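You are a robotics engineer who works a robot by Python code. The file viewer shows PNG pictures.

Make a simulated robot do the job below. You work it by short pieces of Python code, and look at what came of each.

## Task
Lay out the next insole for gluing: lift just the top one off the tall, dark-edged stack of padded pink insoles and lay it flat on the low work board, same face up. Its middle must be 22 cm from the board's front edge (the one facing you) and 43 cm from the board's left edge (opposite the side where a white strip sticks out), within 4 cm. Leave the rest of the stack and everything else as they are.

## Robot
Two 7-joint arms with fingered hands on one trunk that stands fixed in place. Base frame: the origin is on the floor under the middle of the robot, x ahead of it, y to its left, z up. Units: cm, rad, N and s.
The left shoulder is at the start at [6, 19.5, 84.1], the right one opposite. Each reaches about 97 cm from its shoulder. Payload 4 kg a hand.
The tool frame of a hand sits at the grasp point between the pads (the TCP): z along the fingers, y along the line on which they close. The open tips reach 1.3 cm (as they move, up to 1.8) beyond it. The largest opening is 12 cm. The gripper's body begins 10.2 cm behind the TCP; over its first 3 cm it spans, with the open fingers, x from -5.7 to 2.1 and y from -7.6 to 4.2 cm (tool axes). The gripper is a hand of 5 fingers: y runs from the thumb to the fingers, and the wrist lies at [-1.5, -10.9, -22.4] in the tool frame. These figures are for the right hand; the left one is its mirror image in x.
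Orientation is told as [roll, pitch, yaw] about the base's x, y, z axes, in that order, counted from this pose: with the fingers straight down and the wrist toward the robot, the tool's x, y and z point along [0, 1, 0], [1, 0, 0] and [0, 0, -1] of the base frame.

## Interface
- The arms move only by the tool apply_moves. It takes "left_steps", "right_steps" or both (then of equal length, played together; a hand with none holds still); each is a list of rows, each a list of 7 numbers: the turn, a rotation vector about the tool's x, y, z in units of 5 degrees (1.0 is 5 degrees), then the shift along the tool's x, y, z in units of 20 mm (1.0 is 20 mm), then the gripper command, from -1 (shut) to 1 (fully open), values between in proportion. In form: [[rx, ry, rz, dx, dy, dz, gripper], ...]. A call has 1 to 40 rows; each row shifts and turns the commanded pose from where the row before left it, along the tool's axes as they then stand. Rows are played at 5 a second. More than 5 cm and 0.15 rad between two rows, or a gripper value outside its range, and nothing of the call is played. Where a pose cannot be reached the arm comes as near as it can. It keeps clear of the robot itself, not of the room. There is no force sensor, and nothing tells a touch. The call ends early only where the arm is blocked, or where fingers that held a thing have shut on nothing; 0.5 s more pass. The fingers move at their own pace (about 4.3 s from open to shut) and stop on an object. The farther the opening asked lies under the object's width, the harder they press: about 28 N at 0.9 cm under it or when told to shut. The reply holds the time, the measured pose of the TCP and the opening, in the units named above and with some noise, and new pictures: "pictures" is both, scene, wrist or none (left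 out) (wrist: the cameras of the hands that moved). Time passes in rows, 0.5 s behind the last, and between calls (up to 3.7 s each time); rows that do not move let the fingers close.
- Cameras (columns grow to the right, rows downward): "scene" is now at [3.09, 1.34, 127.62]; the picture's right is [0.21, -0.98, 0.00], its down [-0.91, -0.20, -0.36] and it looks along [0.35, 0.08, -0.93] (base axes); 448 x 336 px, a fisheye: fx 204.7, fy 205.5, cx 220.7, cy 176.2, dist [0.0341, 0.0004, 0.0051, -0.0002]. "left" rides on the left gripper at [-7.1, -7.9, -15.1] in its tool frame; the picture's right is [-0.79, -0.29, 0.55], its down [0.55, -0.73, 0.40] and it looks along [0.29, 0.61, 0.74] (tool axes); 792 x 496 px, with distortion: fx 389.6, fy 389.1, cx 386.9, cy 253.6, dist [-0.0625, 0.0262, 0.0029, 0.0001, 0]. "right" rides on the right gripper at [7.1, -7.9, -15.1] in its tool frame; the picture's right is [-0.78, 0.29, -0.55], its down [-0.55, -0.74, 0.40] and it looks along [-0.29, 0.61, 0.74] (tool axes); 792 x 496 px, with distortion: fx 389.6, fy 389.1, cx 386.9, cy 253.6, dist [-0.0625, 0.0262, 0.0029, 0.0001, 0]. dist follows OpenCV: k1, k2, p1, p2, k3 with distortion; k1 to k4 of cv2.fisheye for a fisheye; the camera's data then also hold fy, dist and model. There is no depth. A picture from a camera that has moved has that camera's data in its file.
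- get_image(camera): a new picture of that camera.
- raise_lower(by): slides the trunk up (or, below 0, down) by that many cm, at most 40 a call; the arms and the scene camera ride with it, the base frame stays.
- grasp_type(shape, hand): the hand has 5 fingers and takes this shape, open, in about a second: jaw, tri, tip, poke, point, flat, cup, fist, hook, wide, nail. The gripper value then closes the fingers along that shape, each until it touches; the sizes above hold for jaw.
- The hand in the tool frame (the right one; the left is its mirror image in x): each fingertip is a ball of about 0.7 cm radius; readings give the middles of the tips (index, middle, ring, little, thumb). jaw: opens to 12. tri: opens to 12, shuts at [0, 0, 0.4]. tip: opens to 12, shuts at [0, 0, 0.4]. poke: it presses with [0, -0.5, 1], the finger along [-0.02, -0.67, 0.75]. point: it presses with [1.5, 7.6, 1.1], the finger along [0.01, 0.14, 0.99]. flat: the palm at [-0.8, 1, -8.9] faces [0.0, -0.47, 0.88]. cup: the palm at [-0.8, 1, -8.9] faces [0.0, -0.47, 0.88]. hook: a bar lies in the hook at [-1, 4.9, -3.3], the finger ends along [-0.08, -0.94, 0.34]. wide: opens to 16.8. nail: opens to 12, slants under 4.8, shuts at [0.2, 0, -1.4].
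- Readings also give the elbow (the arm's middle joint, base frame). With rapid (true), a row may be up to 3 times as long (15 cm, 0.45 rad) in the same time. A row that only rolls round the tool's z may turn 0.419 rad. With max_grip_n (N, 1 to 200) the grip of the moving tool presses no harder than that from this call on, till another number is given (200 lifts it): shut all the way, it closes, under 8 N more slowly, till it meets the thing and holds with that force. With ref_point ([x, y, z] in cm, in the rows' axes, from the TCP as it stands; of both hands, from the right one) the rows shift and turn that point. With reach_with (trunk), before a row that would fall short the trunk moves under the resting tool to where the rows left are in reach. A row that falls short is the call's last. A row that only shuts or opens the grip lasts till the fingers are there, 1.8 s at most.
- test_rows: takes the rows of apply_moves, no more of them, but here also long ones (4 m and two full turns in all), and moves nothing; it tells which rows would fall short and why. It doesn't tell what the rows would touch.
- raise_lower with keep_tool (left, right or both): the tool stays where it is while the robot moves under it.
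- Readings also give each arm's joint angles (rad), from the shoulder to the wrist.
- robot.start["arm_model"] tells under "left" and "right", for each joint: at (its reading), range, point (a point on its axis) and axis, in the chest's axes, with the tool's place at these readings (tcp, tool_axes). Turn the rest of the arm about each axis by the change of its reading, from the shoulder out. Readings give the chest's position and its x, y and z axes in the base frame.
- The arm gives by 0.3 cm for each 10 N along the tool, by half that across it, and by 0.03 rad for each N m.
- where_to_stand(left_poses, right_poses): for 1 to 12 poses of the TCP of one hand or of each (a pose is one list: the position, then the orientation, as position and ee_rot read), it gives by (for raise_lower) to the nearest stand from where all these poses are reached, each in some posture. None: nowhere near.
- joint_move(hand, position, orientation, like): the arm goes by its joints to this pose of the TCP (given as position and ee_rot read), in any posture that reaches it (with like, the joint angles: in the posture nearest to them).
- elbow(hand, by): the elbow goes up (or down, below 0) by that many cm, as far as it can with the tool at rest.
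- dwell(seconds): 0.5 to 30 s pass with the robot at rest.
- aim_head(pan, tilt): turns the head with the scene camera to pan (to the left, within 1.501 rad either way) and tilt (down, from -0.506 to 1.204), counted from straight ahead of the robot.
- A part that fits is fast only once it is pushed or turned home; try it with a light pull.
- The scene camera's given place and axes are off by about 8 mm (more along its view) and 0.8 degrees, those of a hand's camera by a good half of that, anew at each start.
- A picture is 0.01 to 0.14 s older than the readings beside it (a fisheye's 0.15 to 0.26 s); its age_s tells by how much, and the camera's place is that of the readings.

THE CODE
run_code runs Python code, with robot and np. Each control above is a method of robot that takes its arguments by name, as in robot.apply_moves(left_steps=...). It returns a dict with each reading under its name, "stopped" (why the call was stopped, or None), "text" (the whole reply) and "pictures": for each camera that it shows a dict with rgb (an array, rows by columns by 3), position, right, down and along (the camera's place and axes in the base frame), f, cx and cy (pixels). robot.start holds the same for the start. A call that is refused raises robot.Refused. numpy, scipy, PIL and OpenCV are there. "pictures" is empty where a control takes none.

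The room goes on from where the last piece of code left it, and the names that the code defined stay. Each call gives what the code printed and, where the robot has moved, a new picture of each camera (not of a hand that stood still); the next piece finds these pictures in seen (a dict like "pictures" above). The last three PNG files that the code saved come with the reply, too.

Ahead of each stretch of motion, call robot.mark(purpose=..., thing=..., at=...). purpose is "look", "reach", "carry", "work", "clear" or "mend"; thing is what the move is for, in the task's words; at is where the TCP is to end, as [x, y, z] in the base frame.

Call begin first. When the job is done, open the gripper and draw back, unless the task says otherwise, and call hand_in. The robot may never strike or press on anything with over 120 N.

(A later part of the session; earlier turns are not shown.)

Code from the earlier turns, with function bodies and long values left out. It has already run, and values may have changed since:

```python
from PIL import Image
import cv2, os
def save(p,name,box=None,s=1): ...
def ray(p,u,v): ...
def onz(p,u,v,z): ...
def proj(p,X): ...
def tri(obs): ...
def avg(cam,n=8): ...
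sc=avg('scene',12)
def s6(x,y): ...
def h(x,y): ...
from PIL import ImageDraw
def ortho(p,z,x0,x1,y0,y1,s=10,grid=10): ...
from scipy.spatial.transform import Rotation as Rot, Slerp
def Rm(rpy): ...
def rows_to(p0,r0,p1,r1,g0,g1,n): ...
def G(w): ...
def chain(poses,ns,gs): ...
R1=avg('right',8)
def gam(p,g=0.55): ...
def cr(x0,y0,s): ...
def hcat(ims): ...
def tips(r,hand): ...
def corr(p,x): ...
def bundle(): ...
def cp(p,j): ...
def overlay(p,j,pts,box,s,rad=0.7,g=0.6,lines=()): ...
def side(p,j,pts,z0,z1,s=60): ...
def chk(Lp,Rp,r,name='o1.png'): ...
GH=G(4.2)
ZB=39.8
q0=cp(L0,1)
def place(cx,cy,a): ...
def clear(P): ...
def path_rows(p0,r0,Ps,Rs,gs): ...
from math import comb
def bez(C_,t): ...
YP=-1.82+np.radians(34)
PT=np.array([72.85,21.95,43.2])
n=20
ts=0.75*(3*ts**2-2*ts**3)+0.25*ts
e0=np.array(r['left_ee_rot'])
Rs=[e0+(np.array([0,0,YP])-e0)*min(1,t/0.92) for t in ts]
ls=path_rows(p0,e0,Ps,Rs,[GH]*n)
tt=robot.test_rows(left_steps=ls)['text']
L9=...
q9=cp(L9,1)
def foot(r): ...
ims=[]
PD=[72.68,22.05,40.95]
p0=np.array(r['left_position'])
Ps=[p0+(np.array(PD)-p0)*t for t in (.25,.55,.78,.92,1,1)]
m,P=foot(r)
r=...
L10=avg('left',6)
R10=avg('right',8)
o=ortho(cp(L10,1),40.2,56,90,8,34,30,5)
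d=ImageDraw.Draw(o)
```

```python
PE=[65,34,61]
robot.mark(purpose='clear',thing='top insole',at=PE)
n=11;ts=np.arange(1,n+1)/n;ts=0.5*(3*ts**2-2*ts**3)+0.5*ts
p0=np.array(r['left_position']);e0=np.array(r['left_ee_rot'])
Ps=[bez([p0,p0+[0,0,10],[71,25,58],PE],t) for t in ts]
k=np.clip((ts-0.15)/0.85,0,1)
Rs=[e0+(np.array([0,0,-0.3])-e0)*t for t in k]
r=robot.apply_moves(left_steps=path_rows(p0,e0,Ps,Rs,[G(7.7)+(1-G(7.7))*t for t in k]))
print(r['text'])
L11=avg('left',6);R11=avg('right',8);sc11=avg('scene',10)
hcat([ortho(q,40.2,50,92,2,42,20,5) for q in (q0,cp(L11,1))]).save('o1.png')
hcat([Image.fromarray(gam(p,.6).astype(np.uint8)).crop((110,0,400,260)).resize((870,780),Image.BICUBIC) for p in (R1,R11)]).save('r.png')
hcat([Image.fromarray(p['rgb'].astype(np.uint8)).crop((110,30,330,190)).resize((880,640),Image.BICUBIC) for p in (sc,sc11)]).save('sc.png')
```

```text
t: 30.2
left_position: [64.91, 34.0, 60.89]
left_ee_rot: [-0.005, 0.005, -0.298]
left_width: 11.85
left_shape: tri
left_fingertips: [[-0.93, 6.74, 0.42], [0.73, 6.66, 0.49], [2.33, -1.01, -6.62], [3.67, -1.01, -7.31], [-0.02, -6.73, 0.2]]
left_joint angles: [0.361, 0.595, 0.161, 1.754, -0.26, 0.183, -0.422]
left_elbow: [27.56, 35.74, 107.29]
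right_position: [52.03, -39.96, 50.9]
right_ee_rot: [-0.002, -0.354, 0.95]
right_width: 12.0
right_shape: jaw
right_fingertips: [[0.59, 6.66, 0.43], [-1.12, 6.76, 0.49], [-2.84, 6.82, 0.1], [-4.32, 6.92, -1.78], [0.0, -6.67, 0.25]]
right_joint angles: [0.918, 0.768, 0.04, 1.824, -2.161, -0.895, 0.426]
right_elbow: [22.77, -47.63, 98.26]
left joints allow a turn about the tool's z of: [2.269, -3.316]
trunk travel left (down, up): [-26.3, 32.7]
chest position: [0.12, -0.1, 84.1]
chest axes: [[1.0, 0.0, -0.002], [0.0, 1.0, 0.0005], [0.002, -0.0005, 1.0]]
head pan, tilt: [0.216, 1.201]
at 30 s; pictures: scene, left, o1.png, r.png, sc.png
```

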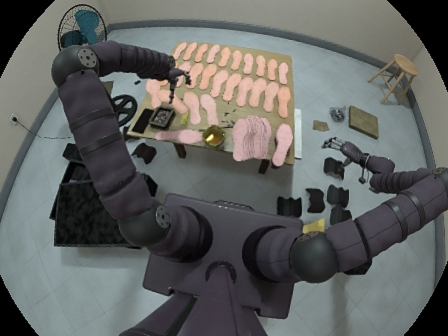

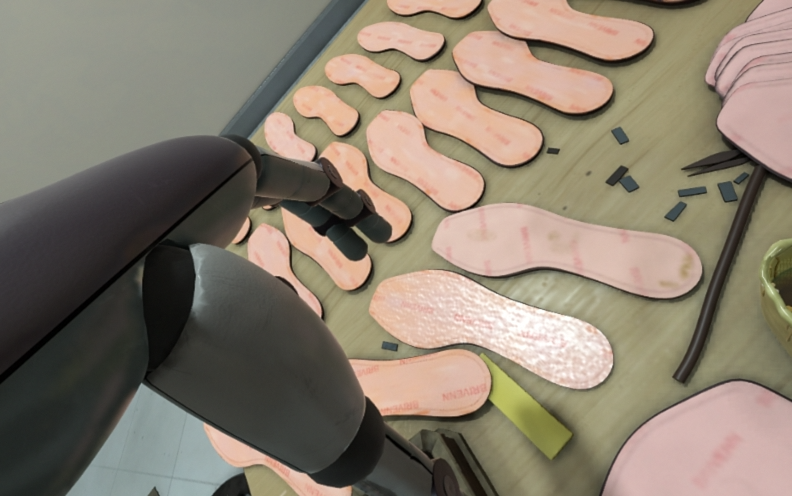

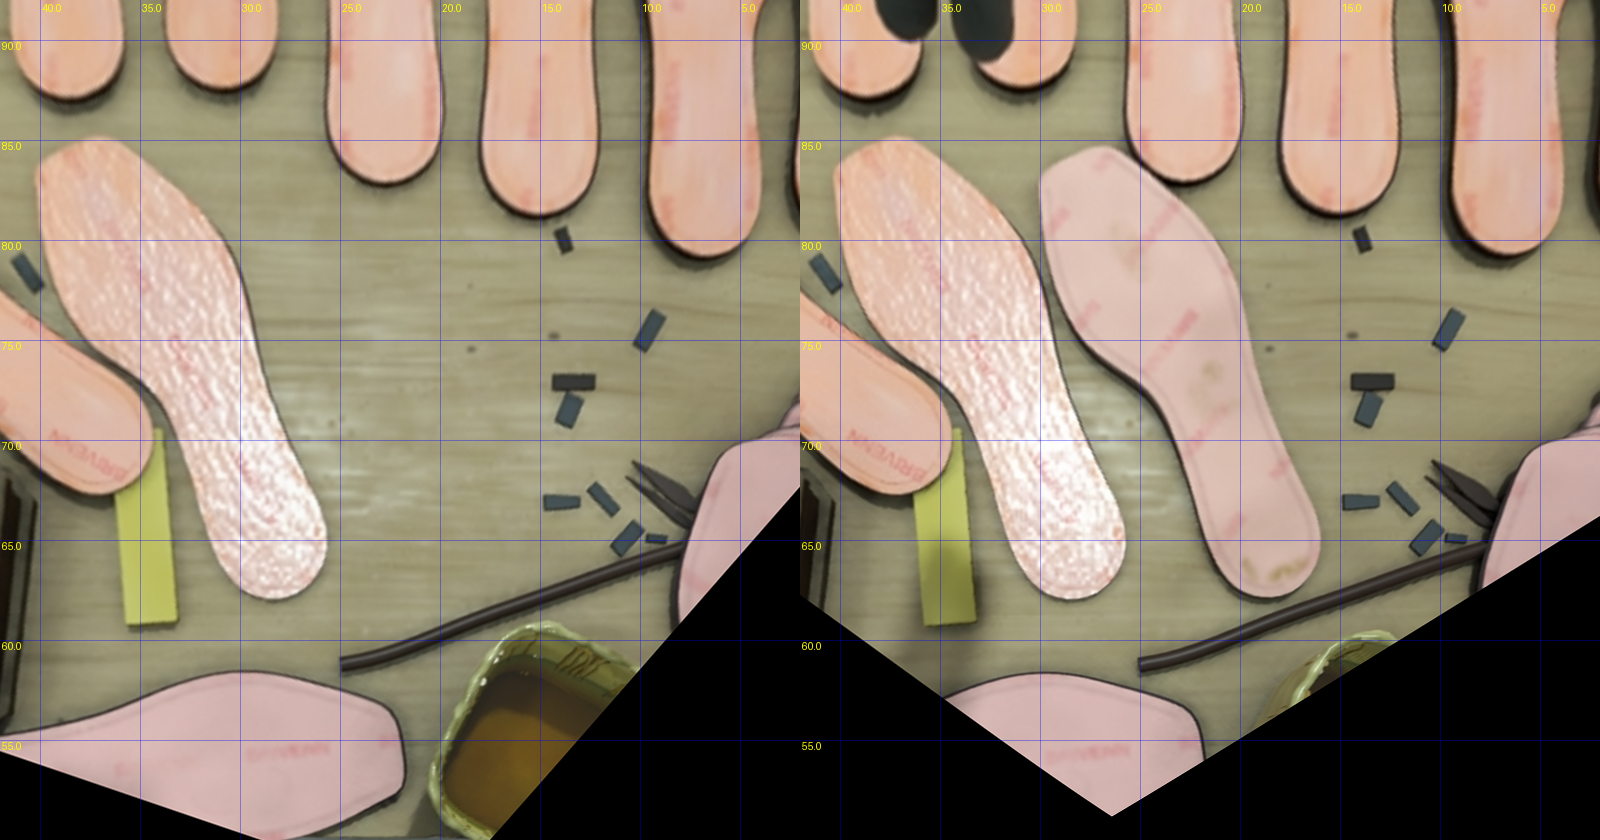

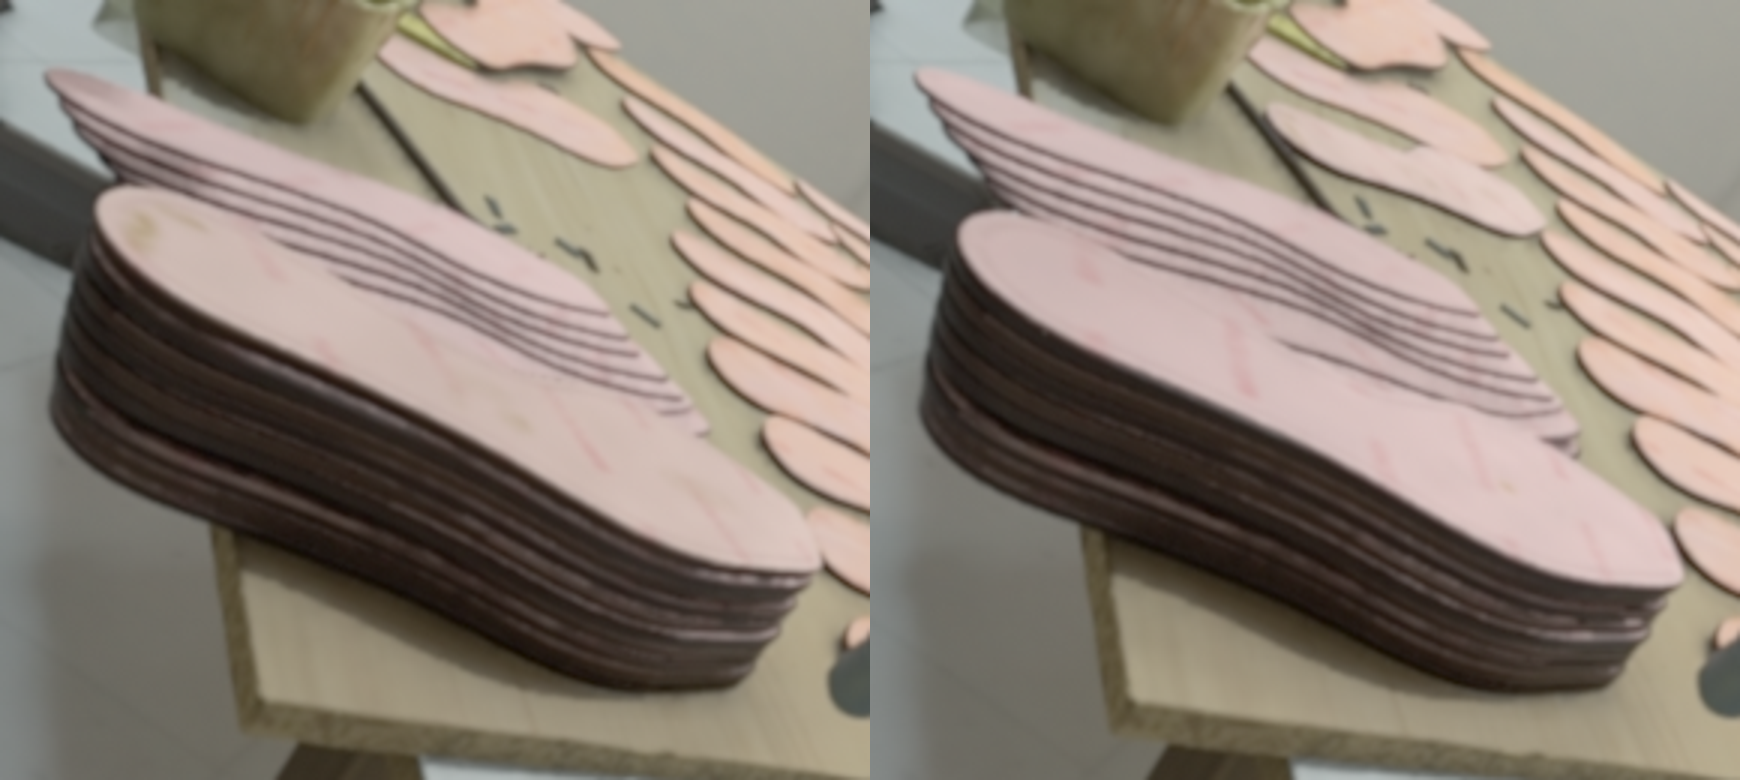

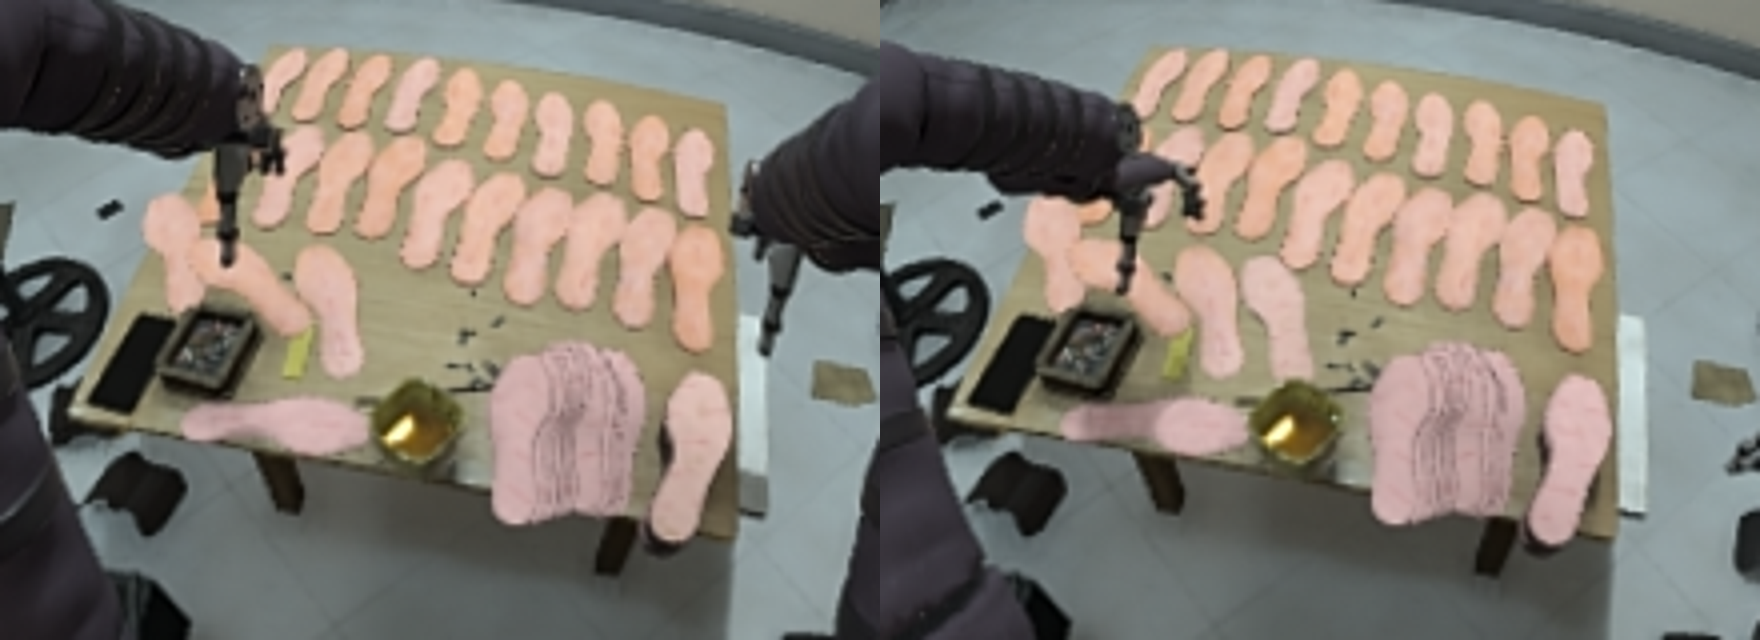

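```python
qa=cp(L11,1)
A=np.array(L11['rgb'])
m=((A[...,0]>150)&(A[...,0]-A[...,1]>18)).astype(np.uint8)
m=cv2.morphologyEx(m,cv2.MORPH_OPEN,np.ones((5,5),np.uint8))
nn,lab=cv2.connectedComponents(m,connectivity=4);mm=(lab==lab[245,590]).astype(np.uint8)
ct=max(cv2.findContours(mm,cv2.RETR_EXTERNAL,cv2.CHAIN_APPROX_NONE)[0],key=len)[:,0]
W=np.array([onz(qa,u,v,40.35) for u,v in ct]);M=cv2.moments(W[:,:2].astype(np.float32))
cx_,cy_=M['m10']/M['m00'],M['m01']/M['m00'];print('centroid',cx_,cy_,'from front',cx_-50,'from left',64.7-cy_,cv2.minAreaRect(W[:,:2].astype(np.float32)))
mm2=(lab==lab[175,440]).astype(np.uint8);ct2=max(cv2.findContours(mm2,cv2.RETR_EXTERNAL,cv2.CHAIN_APPROX_NONE)[0],key=len)[:,0]
W2=np.array([onz(qa,u,v,40.35) for u,v in ct2])
overlay(R11,0,[],(230,20,370,100),10,lines=[W,W2]).save('r.png')
overlay(L10,1,[],(180,160,700,496),3,lines=[W]).save('o1.png')
save(L11,'l.png',(400,170,560,310),8)
```

```text
centroid 74.15499960879102 22.99316814410325 from front 24.154999608791016 from left 41.70683185589675 ((73.67221069335938, 22.363292694091797), (24.242311477661133, 8.195030212402344), 31.15249252319336)
at 30 s; pictures: r.png, o1.png, l.png
```

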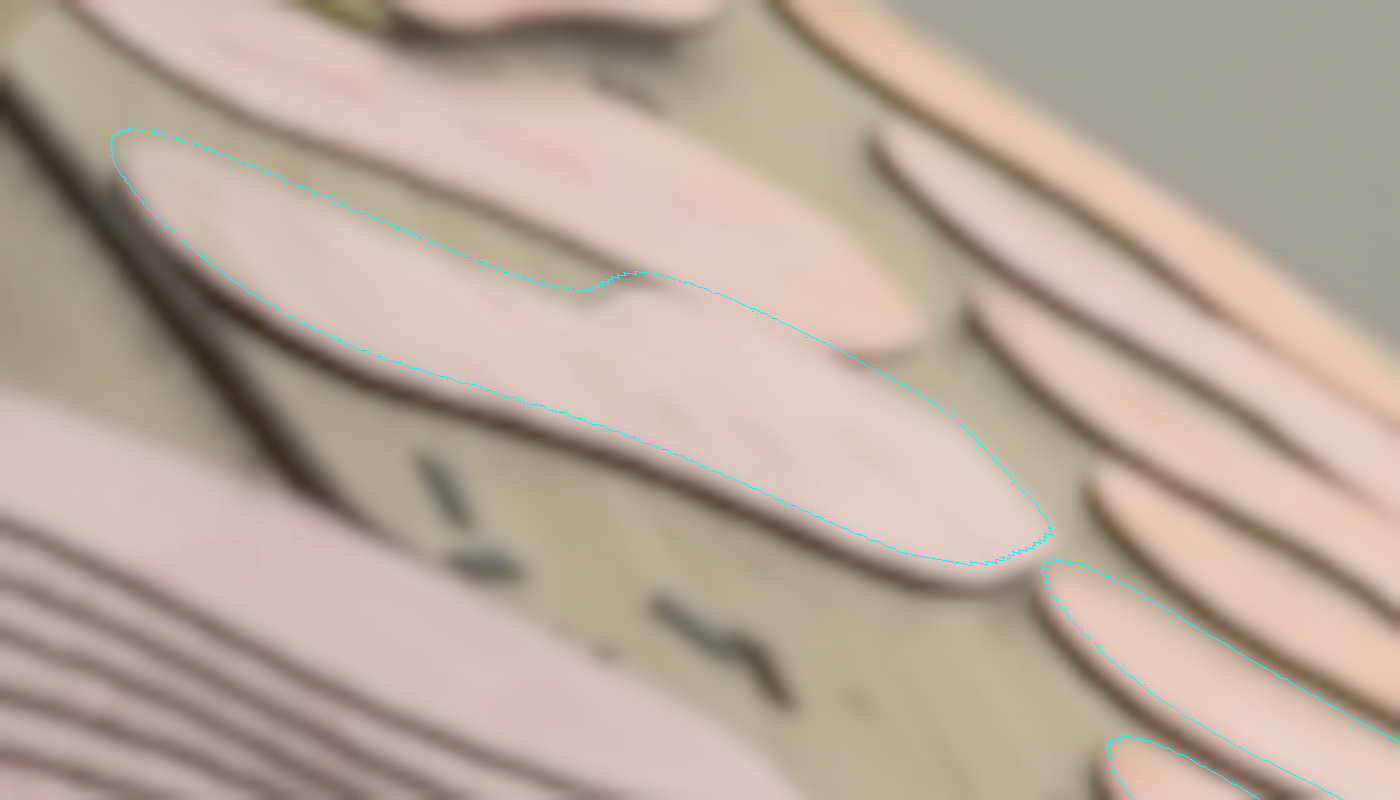

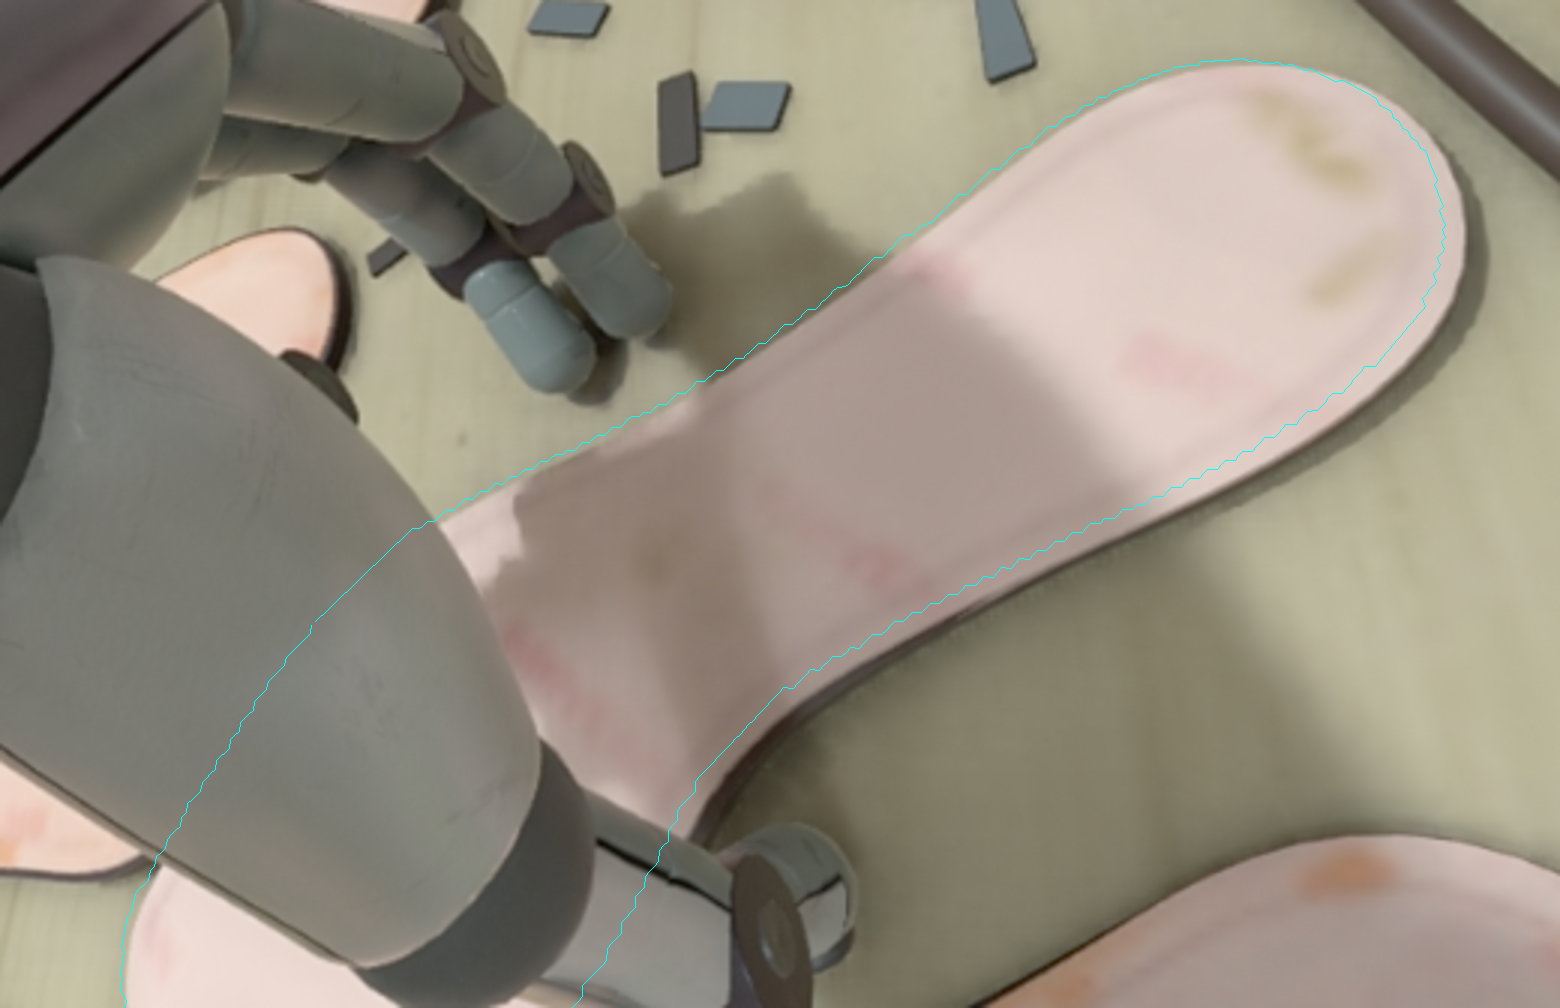

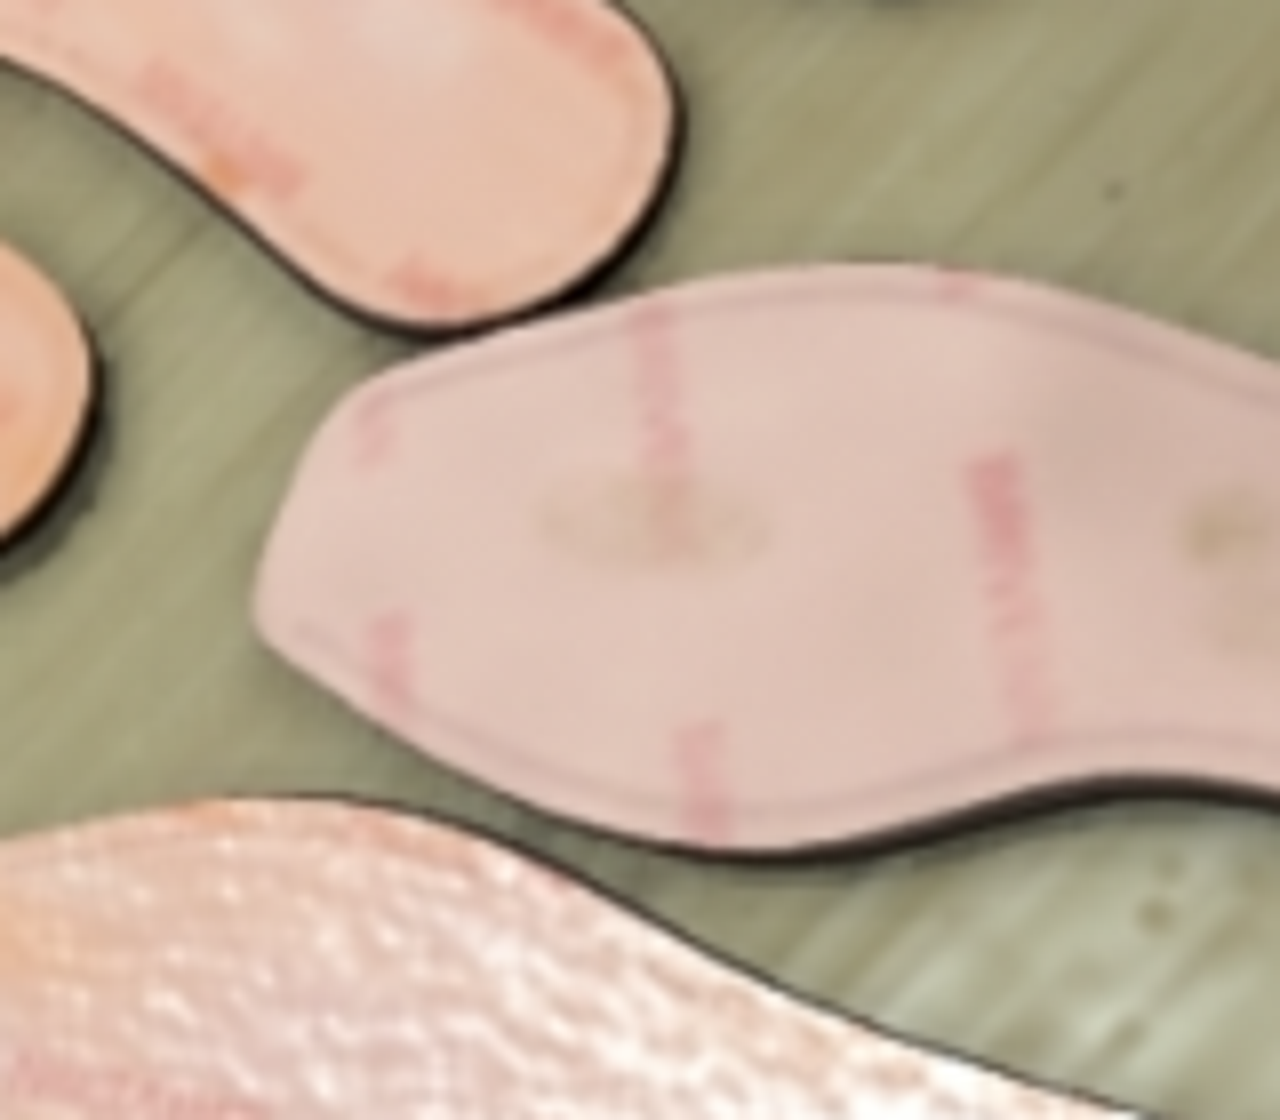

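Request:
hand_in()

```text
Handed in.
```

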